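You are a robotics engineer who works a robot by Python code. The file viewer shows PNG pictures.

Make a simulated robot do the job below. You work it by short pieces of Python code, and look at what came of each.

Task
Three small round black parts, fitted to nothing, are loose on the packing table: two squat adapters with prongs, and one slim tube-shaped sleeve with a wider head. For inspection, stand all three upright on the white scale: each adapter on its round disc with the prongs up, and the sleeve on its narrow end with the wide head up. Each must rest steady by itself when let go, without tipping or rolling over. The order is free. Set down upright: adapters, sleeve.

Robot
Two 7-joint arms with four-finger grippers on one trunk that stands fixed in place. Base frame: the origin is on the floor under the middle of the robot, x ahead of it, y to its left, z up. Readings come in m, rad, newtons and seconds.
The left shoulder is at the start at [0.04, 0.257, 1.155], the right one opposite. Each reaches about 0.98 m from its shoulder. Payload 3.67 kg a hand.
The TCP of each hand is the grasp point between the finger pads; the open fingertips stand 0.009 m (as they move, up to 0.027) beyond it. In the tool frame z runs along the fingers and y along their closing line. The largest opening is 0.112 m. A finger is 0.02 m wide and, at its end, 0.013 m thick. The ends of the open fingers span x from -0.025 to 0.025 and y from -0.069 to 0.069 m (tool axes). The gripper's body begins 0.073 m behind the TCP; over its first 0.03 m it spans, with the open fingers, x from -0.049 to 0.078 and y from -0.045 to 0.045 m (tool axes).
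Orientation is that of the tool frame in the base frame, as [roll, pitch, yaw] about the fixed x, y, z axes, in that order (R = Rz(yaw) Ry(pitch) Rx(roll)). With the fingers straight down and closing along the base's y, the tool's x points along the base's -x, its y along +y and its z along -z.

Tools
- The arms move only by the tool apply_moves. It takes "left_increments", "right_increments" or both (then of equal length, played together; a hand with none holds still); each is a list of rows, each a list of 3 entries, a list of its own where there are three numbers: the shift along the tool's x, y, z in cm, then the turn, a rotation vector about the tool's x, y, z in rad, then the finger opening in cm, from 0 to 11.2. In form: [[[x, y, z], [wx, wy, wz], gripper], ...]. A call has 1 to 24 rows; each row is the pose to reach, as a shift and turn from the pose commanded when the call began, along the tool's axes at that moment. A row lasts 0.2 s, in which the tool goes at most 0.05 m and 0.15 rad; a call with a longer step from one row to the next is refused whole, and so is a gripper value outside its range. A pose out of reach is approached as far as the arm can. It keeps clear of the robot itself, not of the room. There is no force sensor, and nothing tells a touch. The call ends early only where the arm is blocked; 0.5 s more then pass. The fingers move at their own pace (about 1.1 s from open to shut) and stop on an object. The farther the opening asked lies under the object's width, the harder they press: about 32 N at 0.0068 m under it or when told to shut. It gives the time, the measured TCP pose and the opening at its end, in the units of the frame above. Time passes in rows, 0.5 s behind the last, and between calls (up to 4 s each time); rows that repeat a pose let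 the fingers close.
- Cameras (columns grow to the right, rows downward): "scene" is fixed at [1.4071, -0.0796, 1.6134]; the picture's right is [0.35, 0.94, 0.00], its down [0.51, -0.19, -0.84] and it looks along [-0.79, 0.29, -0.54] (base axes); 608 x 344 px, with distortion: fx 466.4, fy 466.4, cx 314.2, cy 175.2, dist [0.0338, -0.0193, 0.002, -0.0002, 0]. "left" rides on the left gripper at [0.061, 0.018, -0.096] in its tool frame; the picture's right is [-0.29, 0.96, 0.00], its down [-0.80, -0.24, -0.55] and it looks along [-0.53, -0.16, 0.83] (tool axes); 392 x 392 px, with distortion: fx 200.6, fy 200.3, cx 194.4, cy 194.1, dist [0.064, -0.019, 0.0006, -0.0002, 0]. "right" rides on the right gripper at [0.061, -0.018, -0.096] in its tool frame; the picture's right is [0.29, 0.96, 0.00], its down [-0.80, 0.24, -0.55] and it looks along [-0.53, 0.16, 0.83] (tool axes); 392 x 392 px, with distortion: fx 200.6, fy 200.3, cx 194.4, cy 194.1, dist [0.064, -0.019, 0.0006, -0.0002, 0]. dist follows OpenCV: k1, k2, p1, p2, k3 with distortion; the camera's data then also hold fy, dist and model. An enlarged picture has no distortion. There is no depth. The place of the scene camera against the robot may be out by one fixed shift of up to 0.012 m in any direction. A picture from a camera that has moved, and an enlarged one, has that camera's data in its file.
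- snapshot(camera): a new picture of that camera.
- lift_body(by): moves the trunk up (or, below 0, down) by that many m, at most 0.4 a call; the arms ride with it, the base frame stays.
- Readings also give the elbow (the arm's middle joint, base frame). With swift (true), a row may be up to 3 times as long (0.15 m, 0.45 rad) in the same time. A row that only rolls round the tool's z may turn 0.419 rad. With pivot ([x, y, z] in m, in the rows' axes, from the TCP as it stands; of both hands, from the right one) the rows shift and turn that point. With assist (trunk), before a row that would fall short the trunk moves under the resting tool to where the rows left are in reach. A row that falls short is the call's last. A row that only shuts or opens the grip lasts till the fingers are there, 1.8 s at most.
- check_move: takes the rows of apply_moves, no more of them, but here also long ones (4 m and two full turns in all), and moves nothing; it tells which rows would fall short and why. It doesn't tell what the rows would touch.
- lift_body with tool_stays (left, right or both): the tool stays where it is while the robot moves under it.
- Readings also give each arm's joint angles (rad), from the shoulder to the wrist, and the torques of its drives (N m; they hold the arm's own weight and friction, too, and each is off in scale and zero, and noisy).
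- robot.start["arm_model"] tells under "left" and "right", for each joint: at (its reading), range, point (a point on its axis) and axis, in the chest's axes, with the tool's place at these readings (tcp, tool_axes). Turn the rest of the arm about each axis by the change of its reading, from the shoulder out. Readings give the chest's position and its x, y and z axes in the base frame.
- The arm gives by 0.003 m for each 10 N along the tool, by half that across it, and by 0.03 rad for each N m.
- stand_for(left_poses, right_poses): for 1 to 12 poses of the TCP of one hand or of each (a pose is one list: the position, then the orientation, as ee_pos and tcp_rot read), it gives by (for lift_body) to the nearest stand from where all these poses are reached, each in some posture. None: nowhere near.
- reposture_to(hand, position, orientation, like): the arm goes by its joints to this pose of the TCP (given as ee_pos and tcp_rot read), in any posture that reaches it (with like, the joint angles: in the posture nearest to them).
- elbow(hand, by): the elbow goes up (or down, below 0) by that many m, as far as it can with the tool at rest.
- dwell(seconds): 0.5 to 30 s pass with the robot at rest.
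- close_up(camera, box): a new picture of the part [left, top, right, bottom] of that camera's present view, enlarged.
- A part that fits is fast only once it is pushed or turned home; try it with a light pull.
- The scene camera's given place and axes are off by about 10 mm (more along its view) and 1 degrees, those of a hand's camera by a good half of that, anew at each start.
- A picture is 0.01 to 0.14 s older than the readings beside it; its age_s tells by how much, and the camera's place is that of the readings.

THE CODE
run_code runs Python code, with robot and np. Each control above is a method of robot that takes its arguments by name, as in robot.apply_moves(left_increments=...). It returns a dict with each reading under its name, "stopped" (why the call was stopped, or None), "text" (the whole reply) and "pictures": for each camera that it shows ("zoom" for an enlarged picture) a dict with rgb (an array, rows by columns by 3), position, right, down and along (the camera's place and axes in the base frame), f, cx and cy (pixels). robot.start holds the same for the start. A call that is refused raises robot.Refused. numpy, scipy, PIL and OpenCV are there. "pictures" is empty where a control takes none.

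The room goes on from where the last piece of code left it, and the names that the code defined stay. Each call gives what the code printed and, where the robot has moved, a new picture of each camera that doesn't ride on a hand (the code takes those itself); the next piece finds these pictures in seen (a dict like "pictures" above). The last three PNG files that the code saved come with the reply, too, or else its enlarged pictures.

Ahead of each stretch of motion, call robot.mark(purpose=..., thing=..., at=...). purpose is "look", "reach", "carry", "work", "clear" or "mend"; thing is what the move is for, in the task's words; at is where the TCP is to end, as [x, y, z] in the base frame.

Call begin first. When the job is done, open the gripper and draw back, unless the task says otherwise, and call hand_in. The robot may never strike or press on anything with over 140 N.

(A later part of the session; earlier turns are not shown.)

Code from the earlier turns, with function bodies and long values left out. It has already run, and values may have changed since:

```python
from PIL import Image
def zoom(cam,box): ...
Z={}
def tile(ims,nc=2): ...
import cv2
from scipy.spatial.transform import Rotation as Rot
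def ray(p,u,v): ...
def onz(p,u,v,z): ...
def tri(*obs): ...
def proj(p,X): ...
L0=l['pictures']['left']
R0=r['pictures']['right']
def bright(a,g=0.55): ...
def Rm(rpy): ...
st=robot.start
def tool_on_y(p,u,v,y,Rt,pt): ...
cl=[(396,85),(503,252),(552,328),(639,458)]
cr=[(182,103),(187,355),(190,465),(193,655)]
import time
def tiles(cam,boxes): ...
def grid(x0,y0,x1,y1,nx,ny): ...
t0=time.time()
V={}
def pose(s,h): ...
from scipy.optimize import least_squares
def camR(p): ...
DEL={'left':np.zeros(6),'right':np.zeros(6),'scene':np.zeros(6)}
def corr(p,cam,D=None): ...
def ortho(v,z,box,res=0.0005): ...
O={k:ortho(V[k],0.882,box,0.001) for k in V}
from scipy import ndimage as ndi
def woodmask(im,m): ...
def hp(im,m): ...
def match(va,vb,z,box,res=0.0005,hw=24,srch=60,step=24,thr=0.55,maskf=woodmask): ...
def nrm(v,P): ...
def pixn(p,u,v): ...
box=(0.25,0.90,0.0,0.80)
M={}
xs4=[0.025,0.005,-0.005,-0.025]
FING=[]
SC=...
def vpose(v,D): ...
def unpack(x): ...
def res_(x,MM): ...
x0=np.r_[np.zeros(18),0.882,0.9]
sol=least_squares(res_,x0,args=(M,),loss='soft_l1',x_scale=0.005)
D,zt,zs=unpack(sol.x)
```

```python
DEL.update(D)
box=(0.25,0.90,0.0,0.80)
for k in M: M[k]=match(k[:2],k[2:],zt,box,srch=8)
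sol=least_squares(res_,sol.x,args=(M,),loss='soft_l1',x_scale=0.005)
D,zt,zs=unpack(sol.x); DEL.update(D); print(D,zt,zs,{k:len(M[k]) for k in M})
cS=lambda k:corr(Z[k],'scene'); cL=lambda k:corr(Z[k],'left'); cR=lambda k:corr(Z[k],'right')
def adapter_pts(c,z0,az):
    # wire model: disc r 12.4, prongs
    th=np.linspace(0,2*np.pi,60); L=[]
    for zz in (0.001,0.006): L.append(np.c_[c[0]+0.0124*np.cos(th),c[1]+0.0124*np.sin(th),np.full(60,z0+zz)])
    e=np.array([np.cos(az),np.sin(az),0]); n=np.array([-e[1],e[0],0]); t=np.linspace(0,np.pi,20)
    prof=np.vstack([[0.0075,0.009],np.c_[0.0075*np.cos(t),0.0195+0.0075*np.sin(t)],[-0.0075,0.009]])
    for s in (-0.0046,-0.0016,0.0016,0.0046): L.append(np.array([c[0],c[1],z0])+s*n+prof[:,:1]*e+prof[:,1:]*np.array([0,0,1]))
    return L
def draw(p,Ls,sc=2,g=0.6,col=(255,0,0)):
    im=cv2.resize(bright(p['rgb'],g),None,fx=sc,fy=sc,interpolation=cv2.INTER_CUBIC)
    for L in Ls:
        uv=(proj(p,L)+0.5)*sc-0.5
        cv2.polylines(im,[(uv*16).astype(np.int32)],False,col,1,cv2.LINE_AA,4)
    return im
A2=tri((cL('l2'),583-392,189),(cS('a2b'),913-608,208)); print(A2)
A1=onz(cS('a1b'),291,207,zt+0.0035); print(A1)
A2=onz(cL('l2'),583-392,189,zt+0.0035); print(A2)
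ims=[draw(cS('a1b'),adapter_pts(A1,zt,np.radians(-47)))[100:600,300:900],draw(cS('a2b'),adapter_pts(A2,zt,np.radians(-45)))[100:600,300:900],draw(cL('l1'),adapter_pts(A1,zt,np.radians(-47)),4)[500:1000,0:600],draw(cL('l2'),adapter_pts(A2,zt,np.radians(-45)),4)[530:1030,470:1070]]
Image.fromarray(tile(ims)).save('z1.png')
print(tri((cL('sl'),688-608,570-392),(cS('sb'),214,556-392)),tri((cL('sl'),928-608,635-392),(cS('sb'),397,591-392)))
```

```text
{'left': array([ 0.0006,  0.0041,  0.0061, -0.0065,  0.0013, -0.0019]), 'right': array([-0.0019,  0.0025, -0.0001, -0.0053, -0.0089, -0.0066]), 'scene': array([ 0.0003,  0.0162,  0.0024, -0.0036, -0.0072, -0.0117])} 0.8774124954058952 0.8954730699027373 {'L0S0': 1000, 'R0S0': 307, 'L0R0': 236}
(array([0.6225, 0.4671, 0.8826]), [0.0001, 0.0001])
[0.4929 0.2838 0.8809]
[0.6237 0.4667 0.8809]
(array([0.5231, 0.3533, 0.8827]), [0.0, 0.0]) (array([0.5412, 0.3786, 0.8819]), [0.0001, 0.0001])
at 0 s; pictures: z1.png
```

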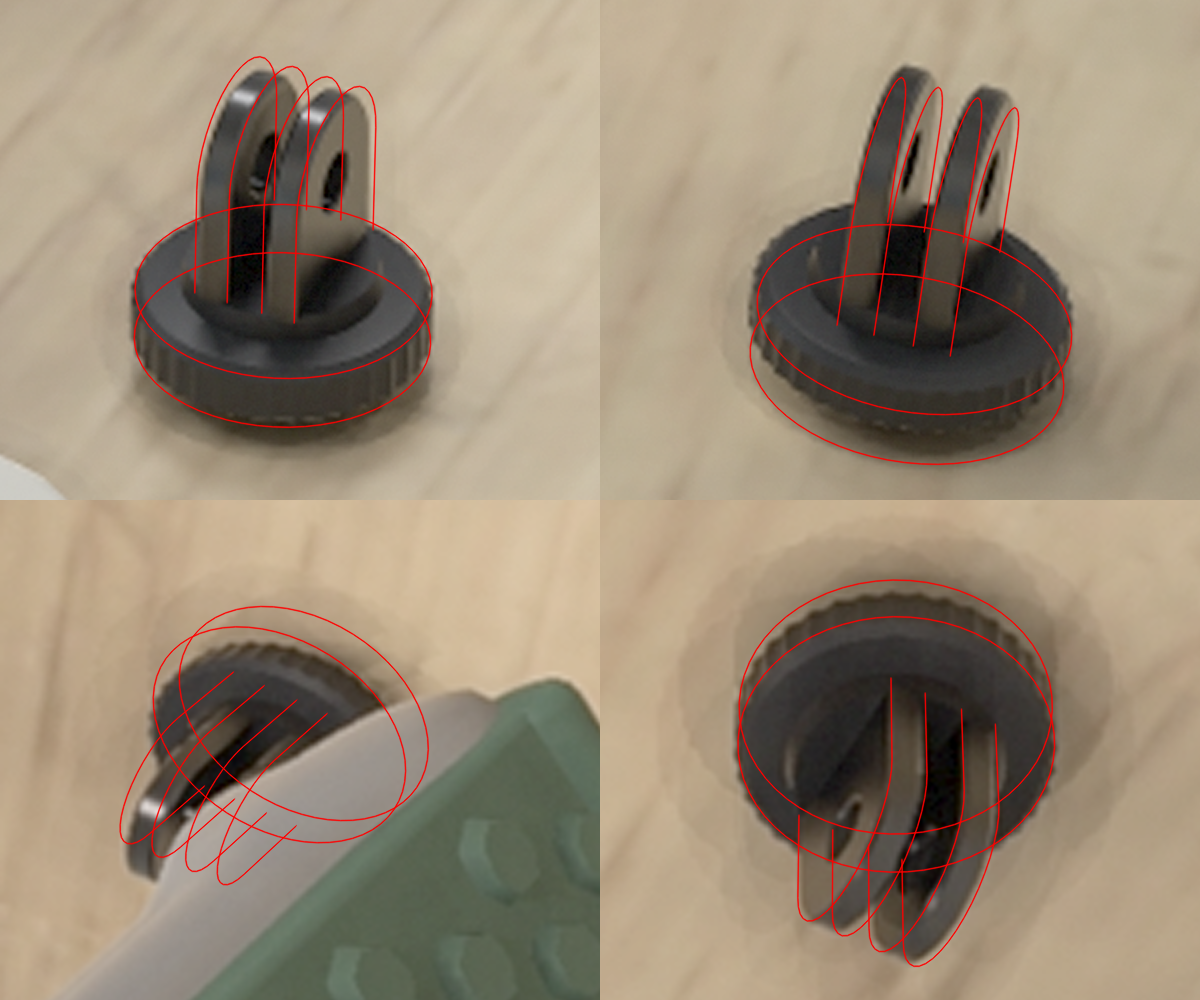

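```python
A2=np.array([0.6226,0.4670,zt]); A1=np.array([0.4955,0.2830,zt])
am=st['arm_model']['left']
CH=np.array(st['chest position']); CHR=np.array(st['chest axes']).T
def fk(q,ch=CH):
    Rr=np.eye(3); t=np.zeros(3); pts=[]
    for i in range(7):
        a=np.array(am['axis'][i]); a=a/np.linalg.norm(a); p=np.array(am['point'][i])
        pts.append(ch+CHR@(Rr@p+t))
        Ri=Rot.from_rotvec(a*(q[i]-am['at'][i])).as_matrix()
        t=Rr@(p-Ri@p)+t; Rr=Rr@Ri
    return ch+CHR@(Rr@np.array(am['tcp'])+t), CHR@Rr@np.array(am['tool_axes']).T, np.array(pts)
rng=np.array(am['range'])
def ik(p,R,q0,ch=CH):
    def f(q):
        a,b,_=fk(q,ch); return np.r_[(a-p)*10,Rot.from_matrix(R.T@b).as_rotvec()*3,0.02*(q-q0)]
    s=least_squares(f,np.clip(q0,rng[:,0]+1e-3,rng[:,1]-1e-3),bounds=(rng[:,0],rng[:,1])); return s.x,np.linalg.norm(s.fun[:6])
def Rdown(yaw): return Rot.from_euler('z',yaw).as_matrix()@np.diag([-1.,1,-1])
def Rside(az,tilt):
    z=np.array([np.cos(az)*np.cos(tilt),np.sin(az)*np.cos(tilt),-np.sin(tilt)]); y=np.cross(z,[0,0,1.]); y/=np.linalg.norm(y); x=np.cross(y,z)
    return np.stack([x,y,z],1)
d2=np.radians
print(Rside(d2(-127),d2(89.9)),Rdown(d2(53)))
q=np.array(st['left_joint angles'])
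# scale frame
cs=np.array([onz(cR('rsc'),u-608,v,zs) for u,v in [(785,30),(984,150),(803,335),(628,255)]]); print(cs,cs.mean(0))
for name,p,R in [('a2',[0.63,0.46,0.915],Rdown(d2(-45))),('p2',[0.64,0.11,0.935],Rdown(d2(-45))),('a1',[0.5,0.28,0.915],Rdown(d2(-47))),('p1',[0.58,0.12,0.935],Rdown(d2(0))),('s',[0.51,0.34,0.905],Rdown(d2(54)))]:
    q,e=ik(np.array(p),R,q); print(name,q,round(e,4),fk(q)[2][3])
qs=q.copy()
for az in (-120,-105,-90,-75,-60):
    q=qs.copy(); R0_=Rdown(d2(54)); R1_=Rside(d2(az),d2(3))
    for s_ in np.linspace(0,1,8):
        R=R0_@Rot.from_rotvec(s_*Rot.from_matrix(R0_.T@R1_).as_rotvec()).as_matrix()
        q,e=ik(np.array([0.51,0.34,1.0])*(1-s_)+s_*np.array([0.6,0.2,0.94]),R,q)
    print(az,q,round(e,4),fk(q)[2][[3,5]].ravel())
```

```text
[[-0.6018 -0.7986 -0.0011]
 [-0.7986  0.6018 -0.0014]
 [ 0.0017  0.     -1.    ]] [[-0.6018 -0.7986  0.    ]
 [-0.7986  0.6018  0.    ]
 [ 0.      0.     -1.    ]]
[[0.4761 0.0922 0.8955]
 [0.5161 0.2518 0.8955]
 [0.7308 0.204  0.8955]
 [0.6841 0.0386 0.8955]] [0.6018 0.1467 0.8955]
a2 [ 1.109   0.9883 -0.9386  1.3647  1.2753 -1.7456 -0.5148] 0.0003 [0.241  0.5357 1.0763]
p2 [ 1.2232  0.4255 -1.0589  1.3961  1.1816 -1.8534  0.0467] 0.0001 [0.3572 0.3759 1.0569]
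a1 [ 0.9995  1.063  -0.9636  2.0033  1.3653 -1.7658  0.0167] 0.0002 [0.2131 0.5507 1.0656]
p1 [ 1.1446  0.5419 -1.0257  1.6547  1.2166 -1.8949  0.9535] 0.0002 [0.334  0.4141 1.0399]
s [ 0.9132  1.1481 -0.8813  1.9443  1.3599 -1.7315  1.631 ] 0.0002 [0.1846 0.5668 1.0693]
-120 [ 0.9256  0.4842 -0.6603  0.8287  2.2944 -2.0071  1.5228] 0.0001 [0.3112 0.4026 0.9828 0.7106 0.3916 0.9516]
-105 [ 0.7377  0.6293 -0.5722  1.1341  2.3434 -1.6867  1.6106] 0.0 [0.2581 0.4493 0.9554 0.6573 0.4137 0.9516]
-90 [ 0.5521  0.7506 -0.4916  1.3937  2.3662 -1.3541  1.66  ] 0.0 [0.2045 0.4851 0.9423 0.6    0.4212 0.9516]
-75 [ 0.3671  0.8495 -0.4147  1.6242  2.3667 -1.0054  1.698 ] 0.0 [0.1544 0.5119 0.9399 0.5428 0.4137 0.9516]
-60 [ 0.2034  0.9302 -0.3637  1.827   2.3384 -0.6353  1.7454] 0.0001 [0.1138 0.5314 0.9464 0.4894 0.3916 0.9516]
at 0 s; pictures: none, as the robot has not moved
```

```python
from scipy.spatial.transform import Slerp
from scipy.interpolate import CubicSpline, PchipInterpolator
cur=st
def mj(s): return s**3*(10-15*s+6*s*s)
def ease(s): return 0.5-0.5*np.cos(np.pi*s)
def plan(wps,vmax=0.04,wmax=0.12,n=None,hold=0,start=None,g0=None):
    # wps: list of (pos,R,gap_cm); smooth path from the present pose
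    p0,R0=start or pose(cur,'left'); g0=g0 if g0 is not None else GAP[0]
    P=np.array([p0]+[w[0] for w in wps]); W=np.array([np.zeros(3)]+[Rot.from_matrix(R0.T@w[1]).as_rotvec() for w in wps]); G=np.array([g0]+[w[2] for w in wps])
    seg=np.maximum(np.linalg.norm(np.diff(P,axis=0),axis=1)/vmax,np.linalg.norm(np.diff(W,axis=0),axis=1)/wmax)+1e-6
    T=np.r_[0,np.cumsum(seg)]; tot=T[-1]; T/=tot
    fp=PchipInterpolator(T,P); fw=PchipInterpolator(T,W)
    n=n or int(np.ceil(tot*1.55))+1
    rows=[]; path=[]
    for s in ease(np.arange(1,n+1)/n):
        rows.append([list(map(float,R0.T@(fp(s)-p0)*100)),list(map(float,fw(s))),float(np.interp(s,T,G))])
        path.append((fp(s),R0@Rot.from_rotvec(fw(s)).as_matrix()))
    rows+= [rows[-1]]*hold
    sp=np.linalg.norm(np.diff([[0,0,0]]+[r[0] for r in rows],axis=0),axis=1).max()
    Rs=Rot.from_rotvec([[0,0,0]]+[r[1] for r in rows]); sw=(Rs[:-1].inv()*Rs[1:]).magnitude().max()
    print('rows',len(rows),'max step cm',round(sp,2),'rad',round(sw,3))
    return rows,path
GAP=[11.2]
def show(s):
    print('t',s['t'],'stopped',s['stopped'],'pos',s['left_ee_pos'],'rot',s['left_tcp_rot'],'gap',s['left_finger_gap'],'\n q',s['left_joint angles'],'elbow',s['left_elbow'],'chest',s['chest position'],'\n tau',s['left_joint torques'],'right',s['right_ee_pos'])
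def run(rows,**kw):
    global cur
    cur=robot.apply_moves(left_increments=rows,**kw); GAP[0]=rows[-1][2]; show(cur); return cur
Rg=Rdown(d2(-45)); pg=A2-0.015*Rg[:,0]+[0,0,0.040]
pre=pg+[0,0,0.055]
rows,path=plan([(pre,Rg,4.5)])
print(robot.check_move(left_increments=rows)['text'])
robot.mark(purpose='reach',thing='far adapter',at=list(map(float,pg)))
run(rows); print(pre)
print(cur['pictures'].keys())
def lview(name,boxes=None):
    s=robot.snapshot(camera='left')['pictures']['left']
    V[name]=dict(cam='left',tiles=tiles('left',boxes or grid(0,0,392,294,3,2)),pose=pose(cur,'left'),full=s)
    p_,R_=pose(cur,'left'); print('cam in tool',R_.T@(s['position']-p_),(R_.T@camR(s)).ravel())
    return s
s=lview('L1')
Image.fromarray(draw(corr(s,'left'),adapter_pts(A2+[0,0,0],zt+0.001,d2(-45)),2,0.8)).save('l.png')
```

```text
rows 12 max step cm 2.81 rad 0.102
every row is in reach
t 3.5 stopped None pos [0.6327, 0.4556, 0.9742] rot [-3.139, 0.0, 2.359] gap 0.0454 
 q [1.178, 0.976, -0.89, 1.382, 1.279, -1.861, -0.494] elbow [0.2509, 0.536, 1.093] chest [0.0061, 0.0022, 1.158] 
 tau [21.89, 5.71, 11.15, 3.48, 0.03, 0.01, -0.12] right [0.4277, 0.0427, 1.1254]
[0.6332 0.4564 0.9724]
dict_keys([])
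cam in tool [ 0.0599  0.0169 -0.0963] [-0.2892 -0.7974 -0.5297  0.9573 -0.2421 -0.1583 -0.002  -0.5528  0.8333]
at 4 s; pictures: scene, l.png
```

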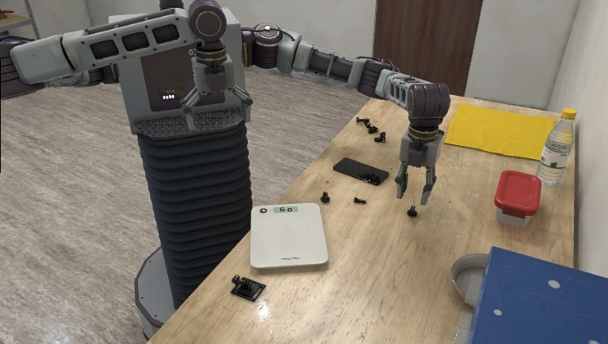

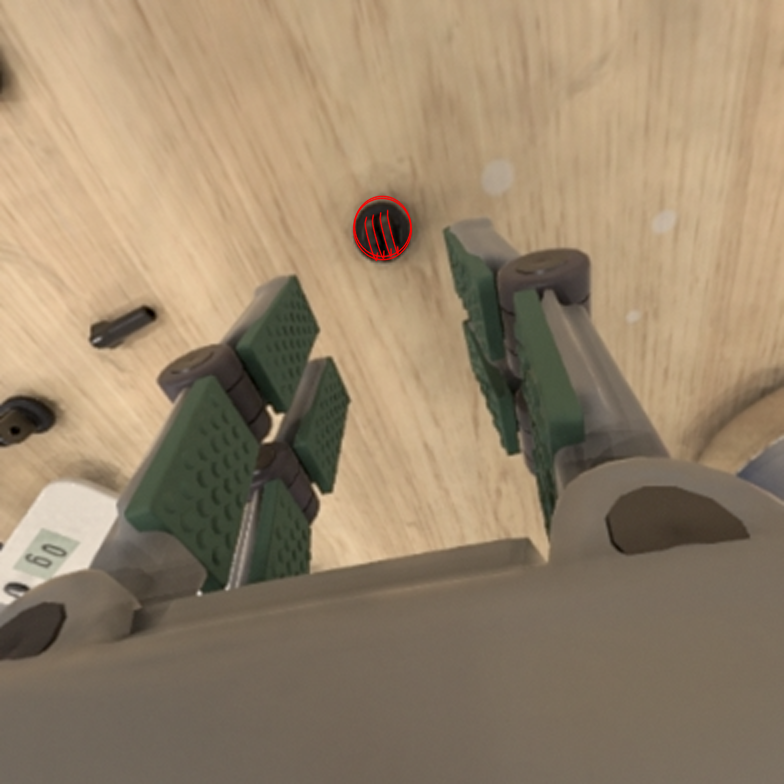

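```python
M['L1S0']=match('L1','S0',zt,box,srch=12); M['L1L0']=match('L1','L0',zt,box,srch=12)
for k in ['L1S0','L1L0']:
    d=np.array([m[4] for m in M[k]]); print(k,len(d),np.median(d,0),d.std(0))
sol=least_squares(res_,sol.x,args=(M,),loss='soft_l1',x_scale=0.005)
D,zt_,zs_=unpack(sol.x); print(D,zt_,zs_,np.median(np.abs(sol.fun)))
Z['f1']=zoom('left',[120,90,270,240])
Z['g1']=zoom('scene',[370,160,460,225])
Z['s1']=zoom('left',[35,135,90,190])
Image.fromarray(bright(Z['f1']['rgb'],0.7)).resize((1176,1176),Image.LANCZOS).save('z1.png')
Image.fromarray(tile([bright(Z['g1']['rgb'],0.7),bright(Z['s1']['rgb'])])).save('z2.png')
s2=robot.snapshot(camera='left'); print(s2['text'],s2['pictures']['left']['position'],s['position'])
print(fk(np.array(cur['left_joint angles']),np.array(cur['chest position']))[0])
```

```text
L1S0 214 [-0.0001  0.0006  0.    ] [0.0007 0.0009 0.    ]
L1L0 221 [-0.      0.0008  0.    ] [0.0006 0.0006 0.    ]
{'left': array([ 0.0003,  0.0041,  0.0046, -0.0058,  0.0011,  0.    ]), 'right': array([-0.0027,  0.0022, -0.0024, -0.0038, -0.0105, -0.0064]), 'scene': array([-0.0025,  0.0164, -0.001 , -0.0031, -0.0057, -0.0106])} 0.8770202996211472 0.8952802069861913 0.08610276681033924
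taken [0.6023 0.51   1.0705] [0.6023 0.51   1.0705]
[0.6292 0.454  0.9795]
at 4 s; pictures: z1.png, z2.png
```

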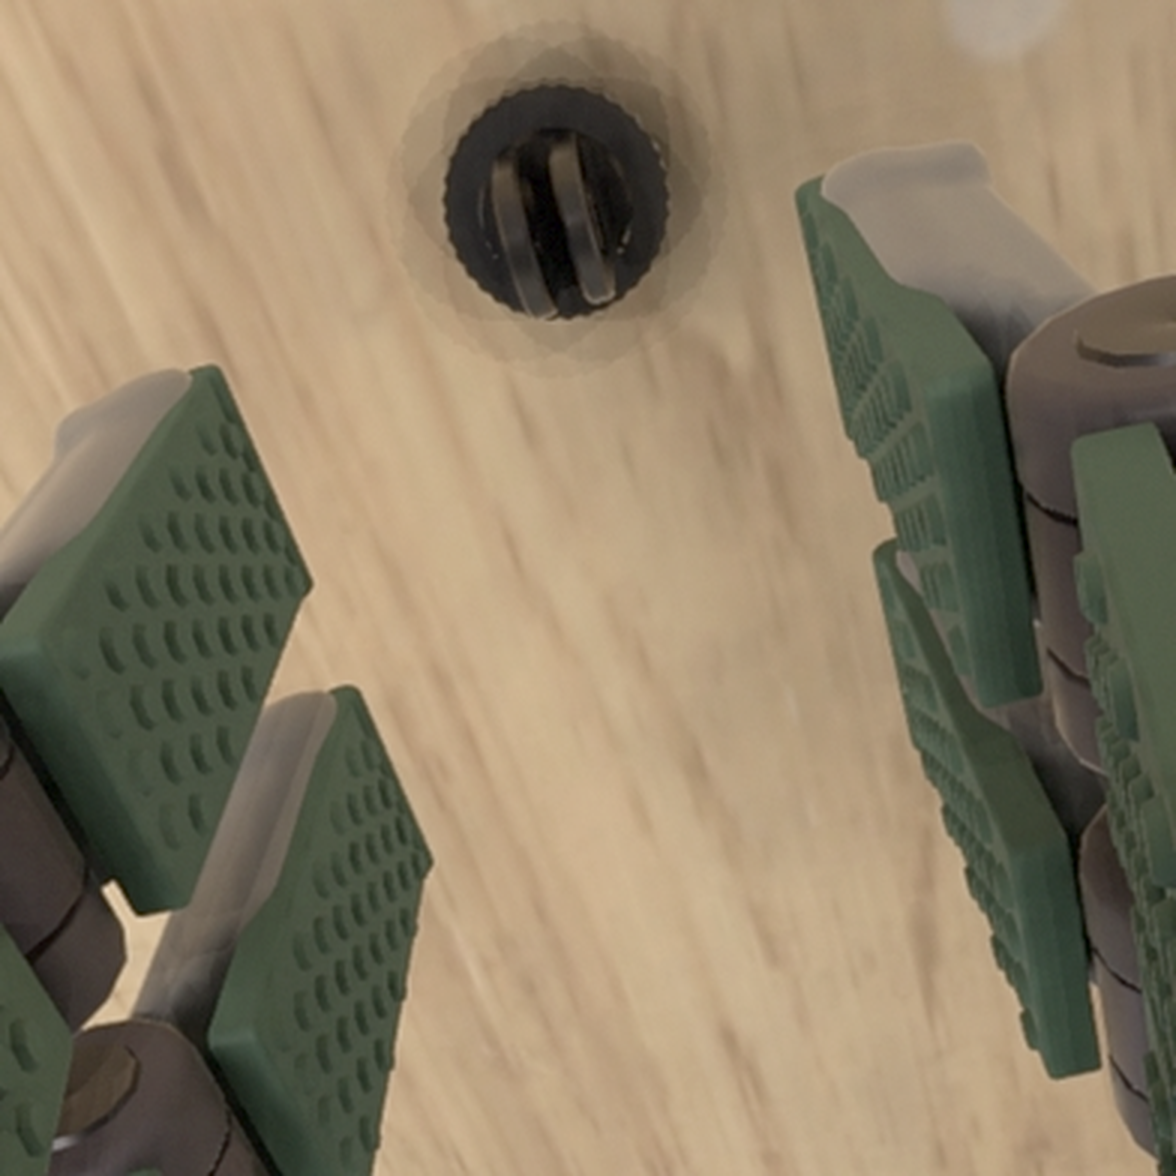

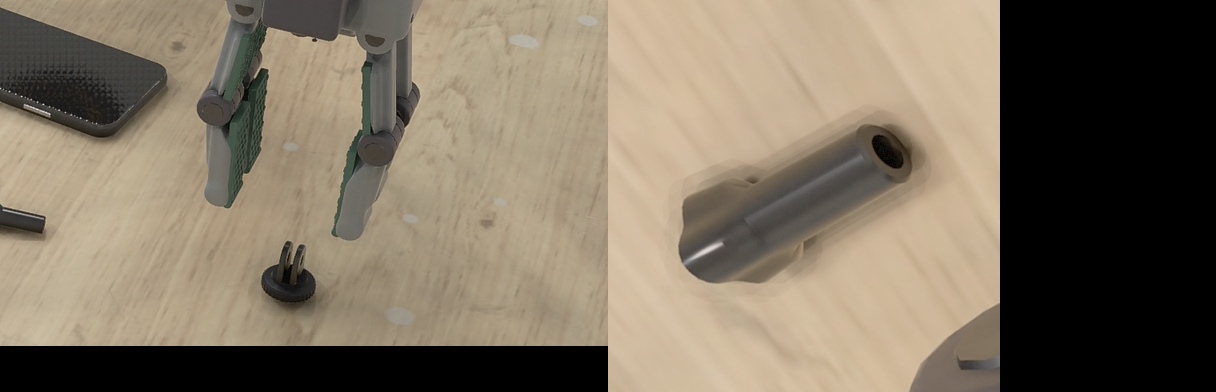

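```python
# nominal mount of the left camera; tool pose is taken from the camera's pose
RM_L=Rot.from_matrix(np.stack([pose(st,'left')[1].T@camR(L0),pose(cur,'left')[1].T@camR(s)])).mean().as_matrix(); PM_L=np.array([0.061,0.0175,-0.0965])
def toolpose(p):
    R=camR(p)@RM_L.T; return p['position']-R@PM_L,R
for v in ['L0','L1']: V[v]['pose']=toolpose(V[v]['tiles'][0])
p_,R_=pose(st,'right'); Rn=np.diag([1,-1,1])@RM_L@np.diag([-1,1,1]); Rr=camR(R0)@Rn.T
V['R0']['pose']=(R0['position']-Rr@(PM_L*[1,-1,1]),Rr)
sol=least_squares(res_,sol.x,args=(M,),loss='soft_l1',x_scale=0.005)
D,zt,zs=unpack(sol.x); DEL.update(D); print(D,zt,zs,np.median(np.abs(sol.fun)))
pT,RT=V['L1']['pose']; print(pT,Rot.from_matrix(RT).as_euler('xyz'))
for u,v in [(214,366),(313,584),(353,687),(434,862)]: print(tool_on_y(cL('f1'),u/3,v/3,-0.0227,RT,pT))
o,d=ray(cL('f1'),796/3,188/3); o=RT.T@(o-pT); d=RT.T@d; print(o+d*(0.025-o[0])/d[0])
o,d=ray(cL('f1'),874/3,550/3); o=RT.T@(o-pT); d=RT.T@d; print(o+d*(-0.005-o[0])/d[0])
c,e=tri((cL('f1'),556/3,203/3),(cS('a2b'),913-608,208)); print(c,e,RT.T@(c-pT))
A2=np.array([c[0],c[1],zt])
Image.fromarray(draw(cL('f1'),adapter_pts(A2,zt+0.0015,d2(-45)),4)[0:600,400:1100]).save('z1.png')
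```

```text
{'left': array([-0.0002,  0.0043,  0.0034, -0.0056,  0.0026, -0.0021]), 'right': array([-0.0034,  0.003 , -0.0028, -0.0039, -0.0087, -0.0084]), 'scene': array([-0.    ,  0.0153, -0.0014, -0.0033, -0.0079, -0.0119])} 0.8780668027293506 0.8963325606632484 0.08517982068538997
[0.633  0.4546 0.9739] [-3.1405 -0.0018  2.3582]
[ 0.0256 -0.0227  0.0249]
[ 0.0058 -0.0227  0.026 ]
[-0.0039 -0.0227  0.0248]
[-0.0246 -0.0227  0.0262]
[0.025  0.0233 0.0274]
[-0.005   0.0233  0.0266]
[0.6226 0.4664 0.884 ] [0.0002, 0.0002] [0.0155 0.0011 0.0899]
at 4 s; pictures: z1.png
```

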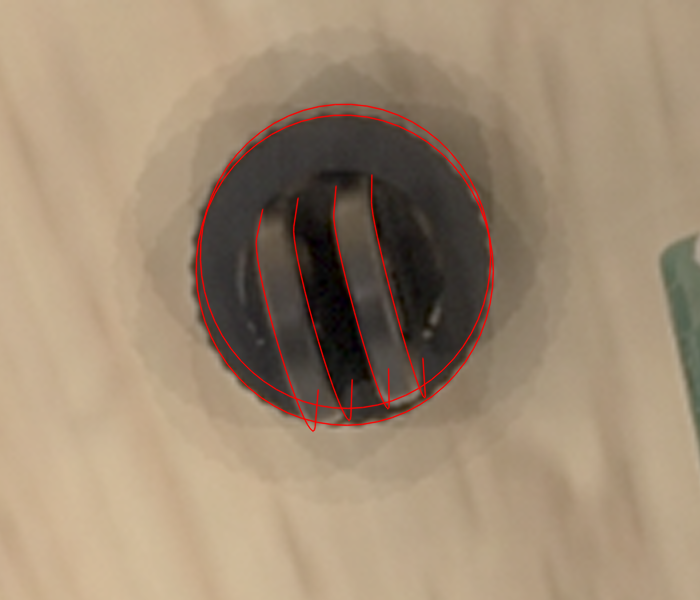

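```python
def here():
    s=robot.snapshot(camera='left')['pictures']['left']; return toolpose(s)
pg=A2-0.015*Rg[:,0]+[0,0,0.0405]
rows,_=plan([(pg,Rg,2.4)],start=(pT,RT),n=6)
rows.append([rows[-1][0],rows[-1][1],0.4])
robot.mark(purpose='reach',thing='far adapter',at=list(map(float,pg)))
run(rows); print(pg,here()[0])
s=lview('L2')
Z['f2']=zoom('left',[150,110,250,210]); Z['g2']=zoom('scene',[385,185,445,225])
Image.fromarray(tile([bright(Z['f2']['rgb'],0.7),bright(Z['g2']['rgb'],0.7)])).save('z1.png')
```

```text
rows 6 max step cm 1.38 rad 0.001
t 6.0 stopped None pos [0.6327, 0.4551, 0.9196] rot [3.137, 0.003, 2.36] gap 0.0093 
 q [1.087, 0.986, -0.901, 1.391, 1.257, -1.759, -0.497] elbow [0.238, 0.5342, 1.0756] chest [0.0061, 0.0023, 1.158] 
 tau [21.84, 7.28, 11.39, 3.75, 0.02, 0.07, -0.12] right [0.4278, 0.0427, 1.1254]
[0.6332 0.4558 0.9186] [0.6315 0.4567 0.9184]
cam in tool [ 0.0629  0.0179 -0.0953] [-0.2904 -0.7963 -0.5307  0.9569 -0.2424 -0.1598 -0.0014 -0.5542  0.8324]
at 6 s; pictures: scene, z1.png
```

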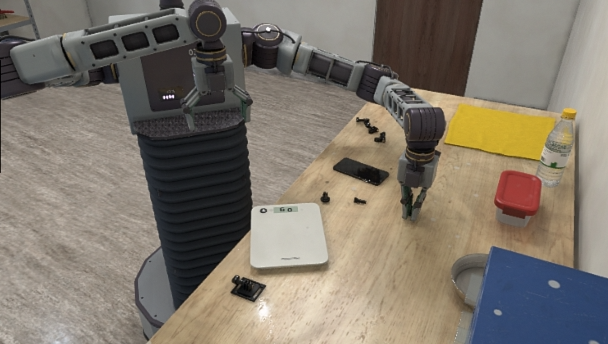

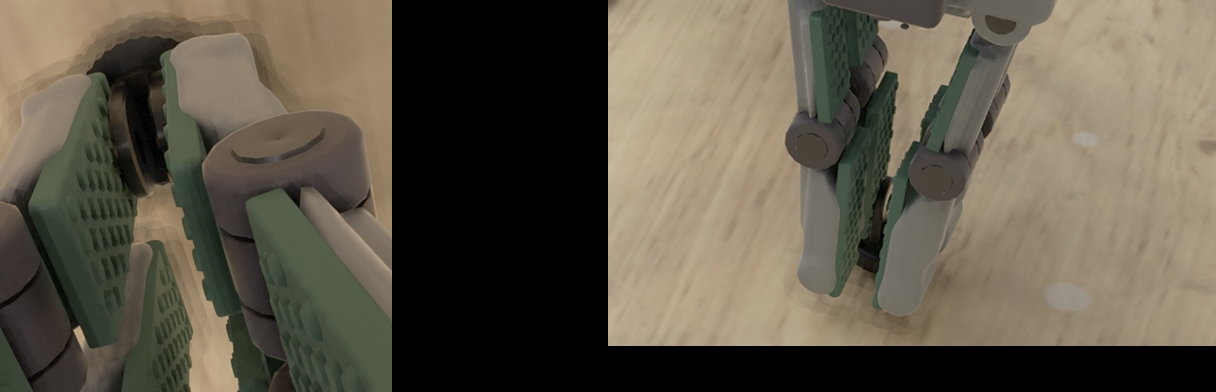

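```python
def locate(v,refs=('S0','L0'),z=None,bx=None):
    # pose of a hand view from the wood grain alone
    ms=[]
    for r_ in refs: ms+=match(v,r_,zt,bx or box,srch=12,step=16)
    na=np.array([m[1] for m in ms]); tg=[]
    for m in ms:
        o,R=vpose(m[2],DEL); d=R@m[3]; tg.append(o+d*(zt-o[2])/d[2])
    tg=np.array(tg); o0,R0_=vpose(v,DEL); pT,RT=toolpose(V[v]['tiles'][0])
    def f(x):
        dR=Rot.from_rotvec(x[3:]).as_matrix(); o=pT+x[:3]+dR@(o0-pT); d=na@(dR@R0_).T
        return np.r_[((o+d*((zt-o[2])/d[:,2])[:,None])-tg)[:,:2].ravel()/0.0004,x[:3]/0.002,x[3:]/0.004]
    s=least_squares(f,np.zeros(6),loss='soft_l1',x_scale=0.001)
    print(v,len(ms),'corr',s.x,'med',np.median(np.abs(s.fun)))
    return pT+s.x[:3],Rot.from_rotvec(s.x[3:]).as_matrix()@RT
for v in ['L1','L2']:
    p_,R_=locate(v); print(p_,Rot.from_matrix(R_).as_euler('xyz'))
B2=np.array([0.663,0.106,zs])
pp=B2-0.015*Rg[:,0]+[0,0,0.0405+0.0003]
dxy=(pp-pg)*[1,1,0]
wps=[(pg+dxy*0.04+[0,0,0.04],Rg,0.4),(pg+dxy*0.5+[0,0,0.075],Rg,0.4),(pp-dxy*0.03+[0,0,0.035],Rg,0.4),(pp+[0,0,0.008],Rg,0.4),(pp,Rg,0.4)]
GAP[0]=0.4
rows,path=plan(wps,start=(pg,Rg),vmax=0.036)
print(np.array([p for p,_ in path]))
print(robot.check_move(left_increments=rows)['text'])
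```

```text
L1 1022 corr [-0.      0.0007  0.0002 -0.0035  0.0005  0.0007] med 0.2091993672535819
[0.633  0.4553 0.9741] [-3.1376  0.0003  2.3588]
L2 463 corr [ 0.0019 -0.0004 -0.0002 -0.0013  0.0015  0.0009] med 0.16425374544534743
[0.6333 0.4564 0.9181] [3.1386 0.0025 2.359 ]
rows 20 max step cm 3.71 rad 0.0
[[0.6333 0.4552 0.9214]
 [0.6335 0.4533 0.9302]
 [0.6339 0.4493 0.9441]
 [0.6347 0.4424 0.9576]
 [0.636  0.4305 0.9657]
 [0.6382 0.4107 0.9738]
 [0.6413 0.3832 0.9815]
 [0.6451 0.3494 0.9877]
 [0.6492 0.3128 0.9919]
 [0.6532 0.2776 0.9936]
 [0.6571 0.2429 0.993 ]
 [0.6612 0.2062 0.9909]
 [0.665  0.1717 0.9876]
 [0.6683 0.1429 0.9832]
 [0.6707 0.1215 0.9782]
 [0.6722 0.1078 0.973 ]
 [0.6732 0.0992 0.9617]
 [0.6736 0.0955 0.9475]
 [0.6736 0.0954 0.9398]
 [0.6736 0.0954 0.9371]]
every row is in reach
at 6 s; pictures: scene
```

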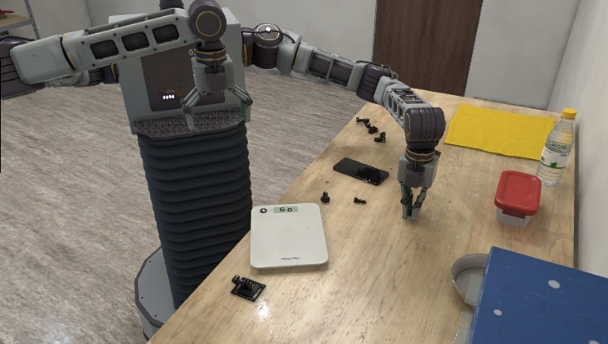

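```python
robot.mark(purpose='carry',thing='far adapter',at=list(map(float,pp)))
run(rows); print(pp,here()[0]); CMD=(pp.copy(),Rg.copy())
s=lview('L3')
Z['f3']=zoom('left',[150,110,250,210]); Z['g3']=zoom('scene',[240,195,345,275])
Z['r3']=zoom('right',[170,140,290,260])
Image.fromarray(tile([bright(Z['f3']['rgb'],0.8),bright(Z['g3']['rgb'],0.8),Z['r3']['rgb'],s['rgb']])).save('z1.png')
```

```text
t 10.3 stopped None pos [0.673, 0.0963, 0.9387] rot [-3.14, 0.005, 2.351] gap 0.0093 
 q [1.34, 0.374, -1.173, 1.253, 1.26, -1.784, 0.012] elbow [0.3718, 0.3586, 1.0853] chest [0.0074, 0.001, 1.151] 
 tau [27.78, -0.75, 10.3, 3.52, -0.07, 0.06, -0.14] right [0.4276, 0.042, 1.1255]
[0.6736 0.0954 0.9371] [0.6722 0.0949 0.9393]
cam in tool [ 0.0604  0.0158 -0.0972] [-0.2877 -0.7977 -0.53    0.9577 -0.2404 -0.158  -0.0014 -0.5531  0.8331]
at 10 s; pictures: scene, z1.png
```

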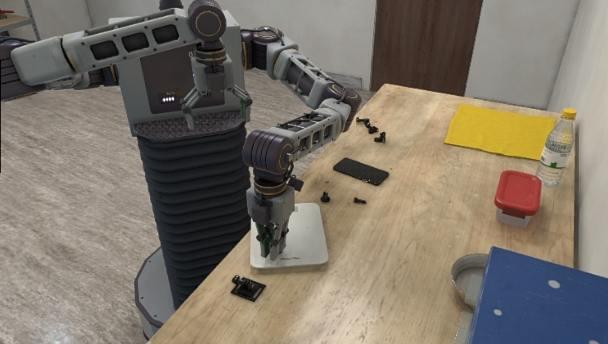

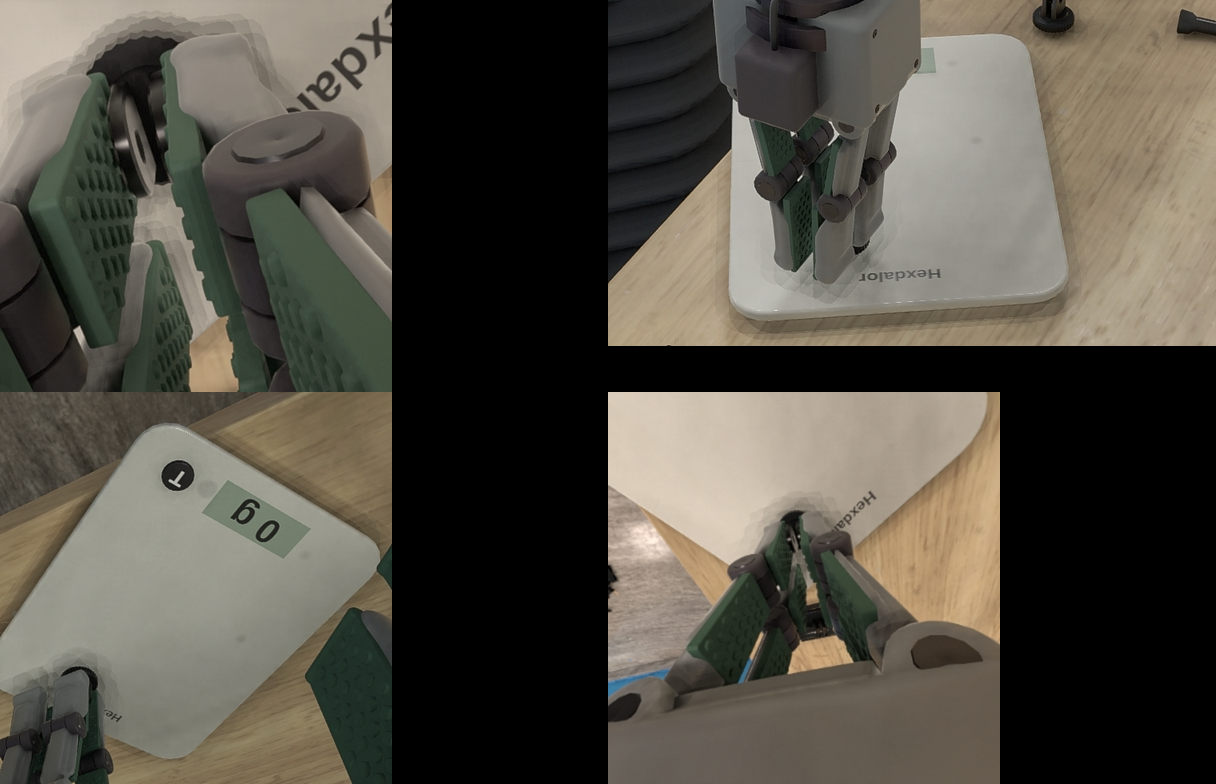

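```python
p_,R_=locate('L3',refs=('S0','R0'),bx=(0.45,0.95,-0.15,0.45)); print(p_,Rot.from_matrix(R_).as_euler('xyz'))
def allmask(im,m):
    f=cv2.GaussianBlur(im,(0,0),1.5).astype(float); return m
V['L3t']=dict(cam='left',tiles=[zoom('left',[205,85,285,165])],pose=V['L3']['pose'])
bx=(0.655,0.715,0.08,0.16)
ims=[ortho(V[v],zs,bx,0.0002)[0] for v in ['S0','R0','L3t']]
Image.fromarray(tile(ims,3)).save('z1.png')
Image.fromarray(tile([bright(Z['f2']['rgb'],0.8)[:130,40:300],bright(Z['f3']['rgb'],0.8)[:130,40:300]],1)).resize((1040,1040),Image.LANCZOS).save('z2.png')
```

```text
L3 193 corr [ 0.0017 -0.0016 -0.0003 -0.0021  0.0036  0.0003] med 0.5036030389285462
[0.6739 0.0933 0.939 ] [-3.1367  0.0023  2.3521]
at 10 s; pictures: z1.png, z2.png
```

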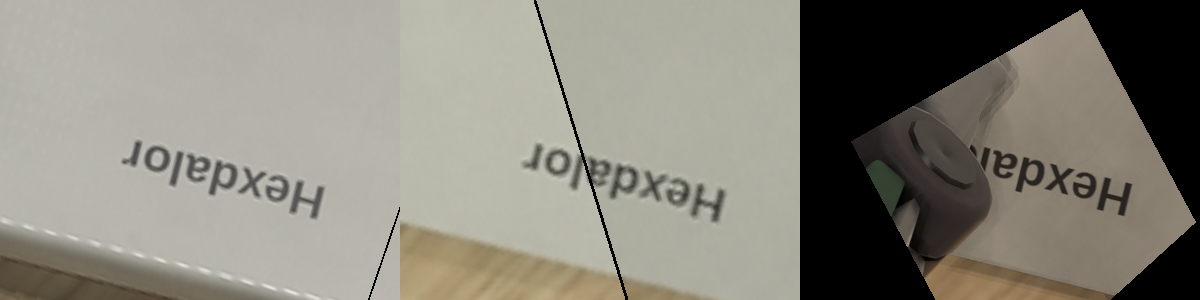

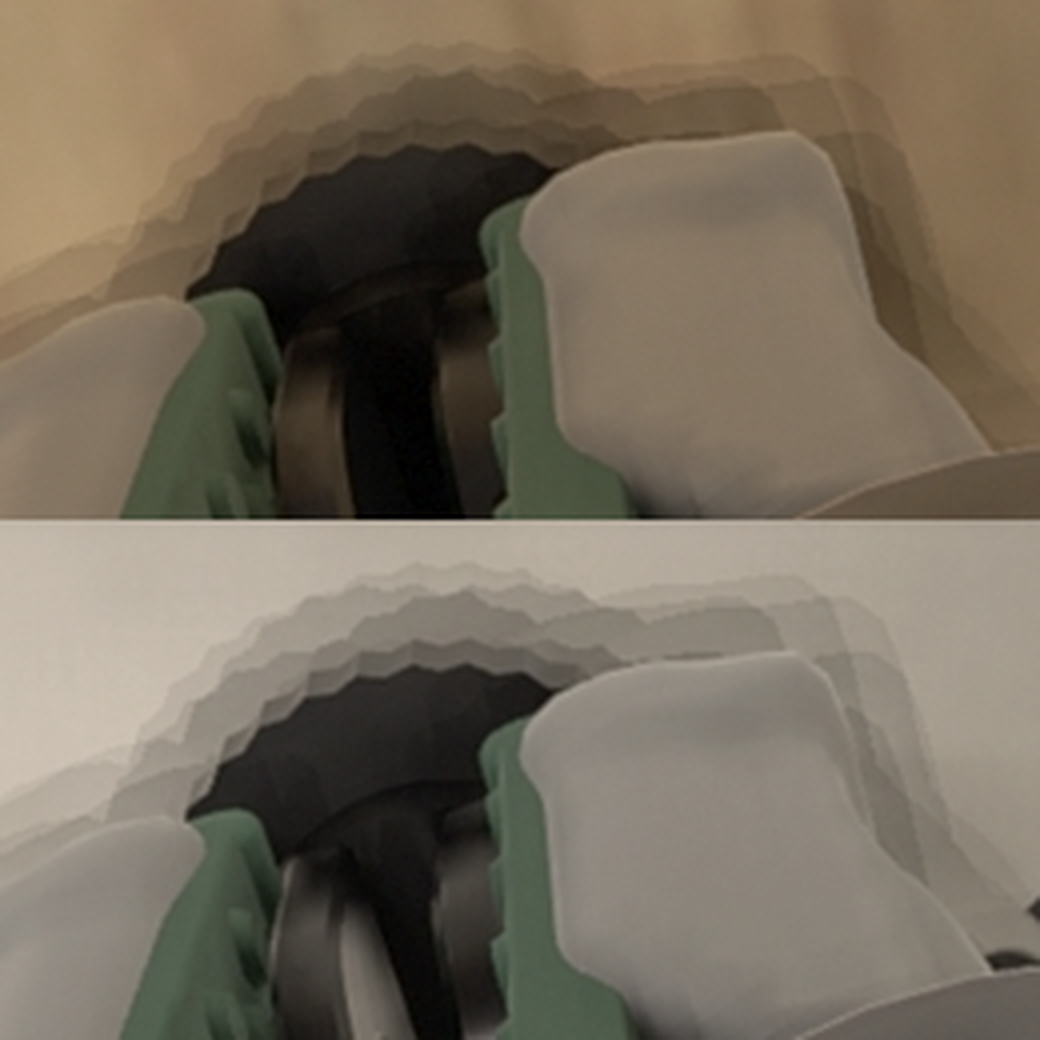

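```python
robot.mark(purpose='carry',thing='far adapter',at=list(map(float,pp-[0,0,0.0022])))
run([[[0,0,0.22],[0,0,0],0.4]]); CMD=(pp-[0,0,0.0022],Rg.copy()); print(here()[0])
s=lview('L4')
p_,R_=locate('L4',refs=('S0','R0'),bx=(0.45,0.95,-0.15,0.45)); print(p_,Rot.from_matrix(R_).as_euler('xyz'))
Z['f4']=zoom('left',[150,110,250,210]); Z['r4']=zoom('right',[170,140,290,260])
Image.fromarray(tile([bright(Z['f3']['rgb'],0.8),bright(Z['f4']['rgb'],0.8),Z['r3']['rgb'],Z['r4']['rgb']])).save('z1.png')
```

```text
t 11.0 stopped None pos [0.6732, 0.0956, 0.9355] rot [-3.14, 0.005, 2.351] gap 0.0093 
 q [1.344, 0.377, -1.19, 1.253, 1.271, -1.77, 0.016] elbow [0.3716, 0.3597, 1.0876] chest [0.0065, 0.0004, 1.1529] 
 tau [26.97, 0.12, 10.42, 3.61, -0.14, 0.0, -0.15] right [0.4277, 0.042, 1.1253]
[0.6715 0.0943 0.9373]
cam in tool [ 0.061   0.0154 -0.0984] [-0.2865 -0.7984 -0.5295  0.9581 -0.2381 -0.1593  0.0011 -0.553   0.8332]
L4 189 corr [ 0.0022 -0.001  -0.0007 -0.0028  0.0002 -0.0023] med 0.41902590918904
[0.6737 0.0933 0.9366] [-3.1363  0.0043  2.3508]
at 11 s; pictures: scene, z1.png
```

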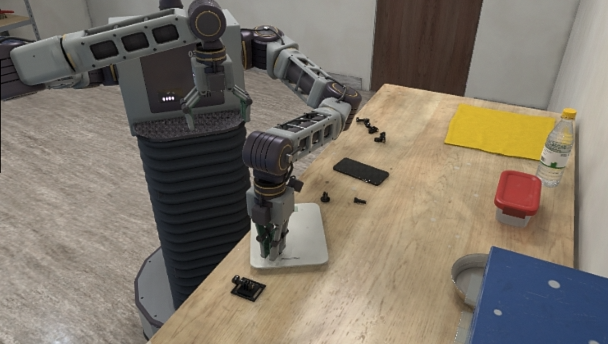

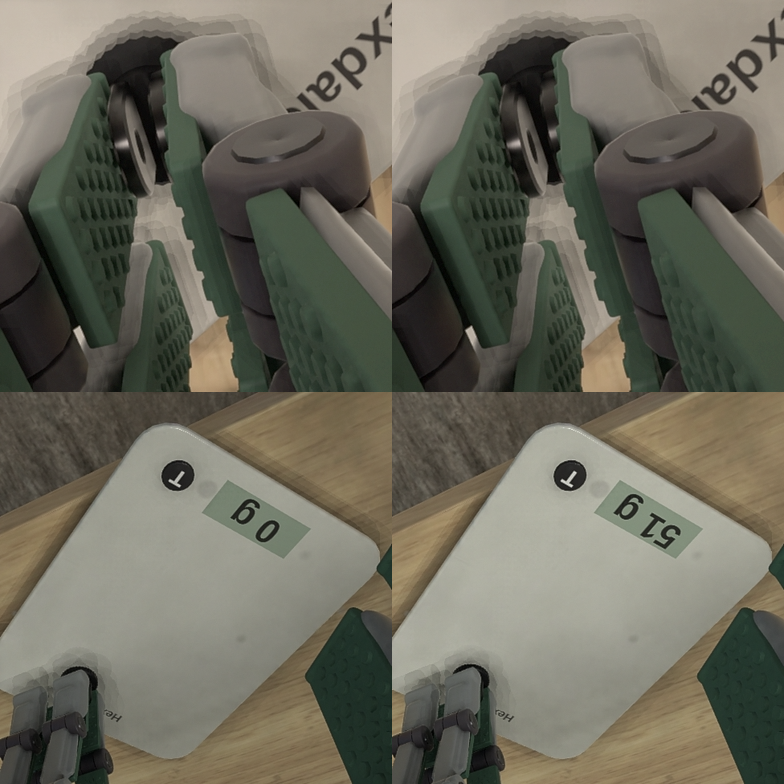

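```python
up=CMD[0]+[0,0,0.04]
robot.mark(purpose='clear',thing='far adapter',at=list(map(float,up)))
rows=[[[0,0,0],[0,0,0],2.6]]+[[[0,0,-z],[0,0,0],2.6] for z in (0.5,1.7,3.1,4.0)]
run(rows); CMD=(up,Rg.copy())
A1=onz(cS('a1b'),291,207,zt+0.0058); A1[2]=zt; print(A1)
Rg1=Rdown(d2(-47)); pg1=A1-0.015*Rg1[:,0]+[0,0,0.0405]; pre1=pg1+[0,0,0.04]
rows,path=plan([(0.5*(up+pre1)+[0,0,0.018],Rg1,3.5),(pre1,Rg1,3.5)],start=CMD,vmax=0.042)
robot.mark(purpose='reach',thing='near adapter',at=list(map(float,pg1)))
run(rows); CMD=(pre1,Rg1); print(pre1,here()[0])
s=lview('L5')
pT,RT=locate('L5',refs=('S0','L0')); print(pT,Rot.from_matrix(RT).as_euler('xyz'))
Z['f5']=zoom('left',[150,85,240,175]); Z['g5']=zoom('scene',[240,180,375,275])
def corrT(p,pT,RT):
    # hand picture with the camera placed by a known tool pose
    q=dict(p); R=RT@RM_L; q['position']=pT+RT@PM_L; q['right'],q['down'],q['along']=R[:,0],R[:,1],R[:,2]; return corr(q,'left')
Image.fromarray(tile([draw(corrT(Z['f5'],pT,RT),adapter_pts(A1,zt+0.0015,d2(-47)),2),cv2.resize(Z['g5']['rgb'],None,fx=1.3,fy=1.3)])).save('z1.png')
```

```text
t 13.2 stopped None pos [0.6721, 0.0957, 0.9749] rot [3.137, -0.001, 2.351] gap 0.0257 
 q [1.389, 0.368, -1.162, 1.251, 1.285, -1.831, 0.019] elbow [0.3773, 0.3539, 1.1071] chest [0.0066, 0.0004, 1.1528] 
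 tau [26.88, 0.09, 11.37, 3.42, -0.1, 0.11, -0.15] right [0.4284, 0.0421, 1.1262]
[0.4949 0.2819 0.8781]
rows 11 max step cm 3.46 rad 0.01
t 15.9 stopped None pos [0.5046, 0.2734, 0.9577] rot [-3.14, 0.003, 2.323] gap 0.0342 
 q [1.246, 1.087, -1.136, 2.007, 1.492, -1.759, 0.061] elbow [0.2241, 0.5547, 1.1087] chest [0.0048, 0.0026, 1.1543] 
 tau [18.51, 2.25, 11.47, 0.52, 0.04, -0.07, -0.14] right [0.4274, 0.0427, 1.1261]
[0.5051 0.271  0.9586] [0.5049 0.2724 0.9569]
cam in tool [ 0.06    0.0168 -0.0958] [-0.2854 -0.7982 -0.5305  0.9584 -0.2384 -0.1568 -0.0013 -0.5532  0.833 ]
L5 382 corr [-0.0007 -0.001   0.0012 -0.0025  0.0003 -0.0026] med 0.2565715293940951
[0.5042 0.2714 0.9581] [-3.1388  0.0031  2.3237]
at 16 s; pictures: scene, z1.png
```

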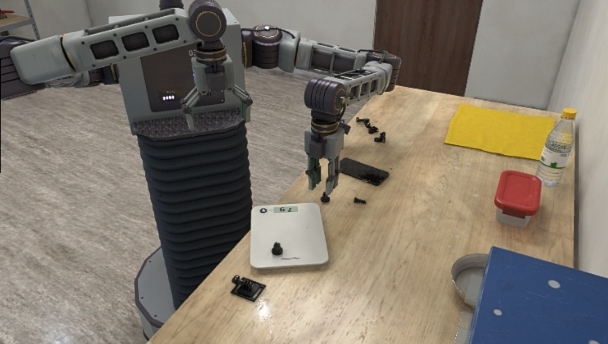

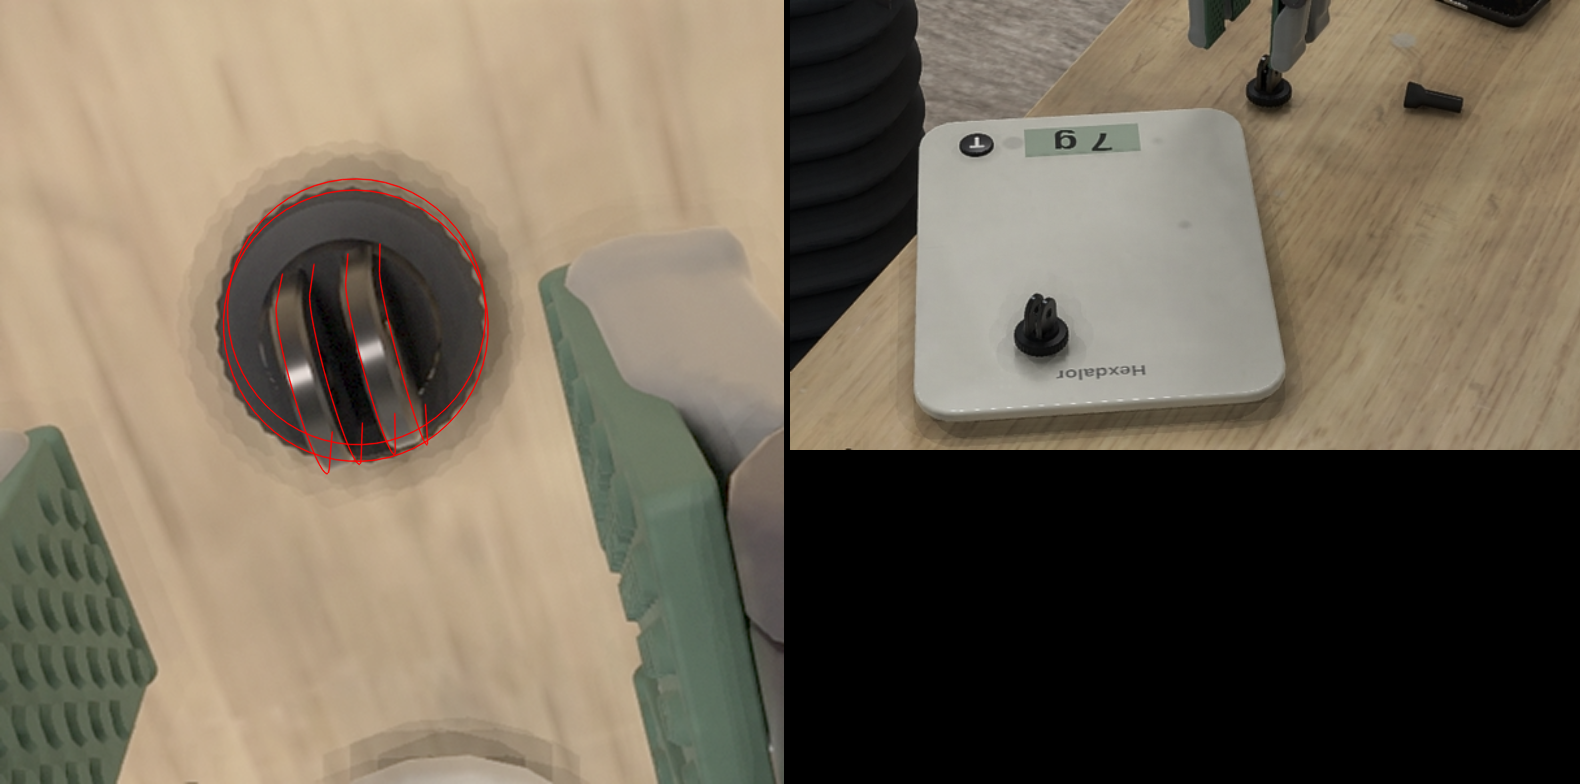

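```python
q5=corrT(Z['f5'],pT,RT)
c,e=tri((q5,351/2,325/2),(cS('a1b'),291,207)); print(c,e)
A1=np.array([c[0],c[1],zt])
for u,v in [(360,783),(450,757),(540,783)]:
    P=onz(q5,u/2,v/2,zs-0.002); print(P,Rg1.T@(P-A1))
bx=(0.44,0.60,0.18,0.42)
im=ortho(V['R0'],zs,bx,0.0004)[0].copy(); im2=ortho(V['S0'],zs,bx,0.0004)[0].copy()
for off,col in ((0.015,(255,0,0)),(-0.015,(0,0,255))):
    T=A1-off*Rg1[:,0]
    for sy in (1,-1):
        P=np.array([T+Rg1@[x,sy*y,0] for x,y in [(-.025,.004),(.025,.004),(.025,.026),(-.025,.026)]])
        cv2.polylines(im2,[np.c_[(P[:,1]-bx[2])/0.0004,(P[:,0]-bx[0])/0.0004].astype(np.int32)],True,col,1)
Image.fromarray(im2).save('z1.png')
```

```text
[0.4946 0.2819 0.8837] [0.0001, 0.0001]
[0.5145 0.2432 0.8943] [-0.0419 -0.0119 -0.0163]
[0.5214 0.25   0.8943] [-0.0416 -0.0021 -0.0163]
[0.5312 0.2515 0.8943] [-0.0472  0.006  -0.0163]
at 16 s; pictures: z1.png
```

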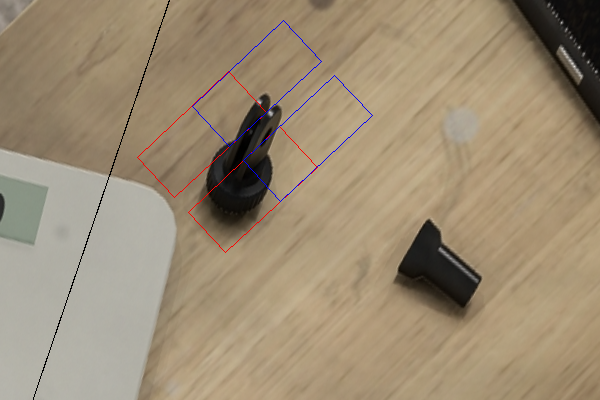

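```python
pg1=A1+0.015*Rg1[:,0]+[0,0,0.0405]
mid=pT+(pg1-pT)*[0.85,0.85,0.45]
rows,path=plan([(mid,Rg1,3.0),(pg1,Rg1,2.4)],start=(pT,Rg1),n=6)
rows.append([rows[-1][0],rows[-1][1],0.4])
robot.mark(purpose='reach',thing='near adapter',at=list(map(float,pg1)))
run(rows); CMD=(pg1,Rg1); print(pg1,here()[0])
s=lview('L6')
pT,RT=locate('L6',refs=('S0','L0')); print(pT,Rot.from_matrix(RT).as_euler('xyz'))
Z['f6']=zoom('left',[150,120,260,230]); Z['g6']=zoom('scene',[295,170,355,210]); Z['r6']=zoom('right',[270,130,340,200])
Image.fromarray(tile([bright(Z['f6']['rgb'],0.7),bright(Z['g6']['rgb'],0.7),bright(Z['r6']['rgb'],0.7)],3)).save('z1.png')
```

```text
rows 6 max step cm 1.26 rad 0.0
t 18.4 stopped None pos [0.4841, 0.2937, 0.9207] rot [3.137, -0.002, 2.316] gap 0.0093 
 q [1.169, 1.18, -1.154, 2.072, 1.45, -1.677, 0.03] elbow [0.1937, 0.5697, 1.1066] chest [0.0045, 0.0027, 1.1543] 
 tau [16.62, 3.74, 11.15, 1.56, 0.09, -0.06, -0.13] right [0.4271, 0.0428, 1.1263]
[0.4844 0.2929 0.9186] [0.4837 0.2938 0.9205]
cam in tool [ 0.0613  0.0171 -0.0964] [-0.2853 -0.7981 -0.5307  0.9584 -0.2381 -0.1573 -0.0008 -0.5535  0.8328]
L6 304 corr [ 0.0002 -0.0008 -0.001  -0.0044 -0.001  -0.0009] med 0.26691806287212905
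[0.4839 0.293  0.9195] [3.1391 0.0006 2.3184]
at 18 s; pictures: scene, z1.png
```

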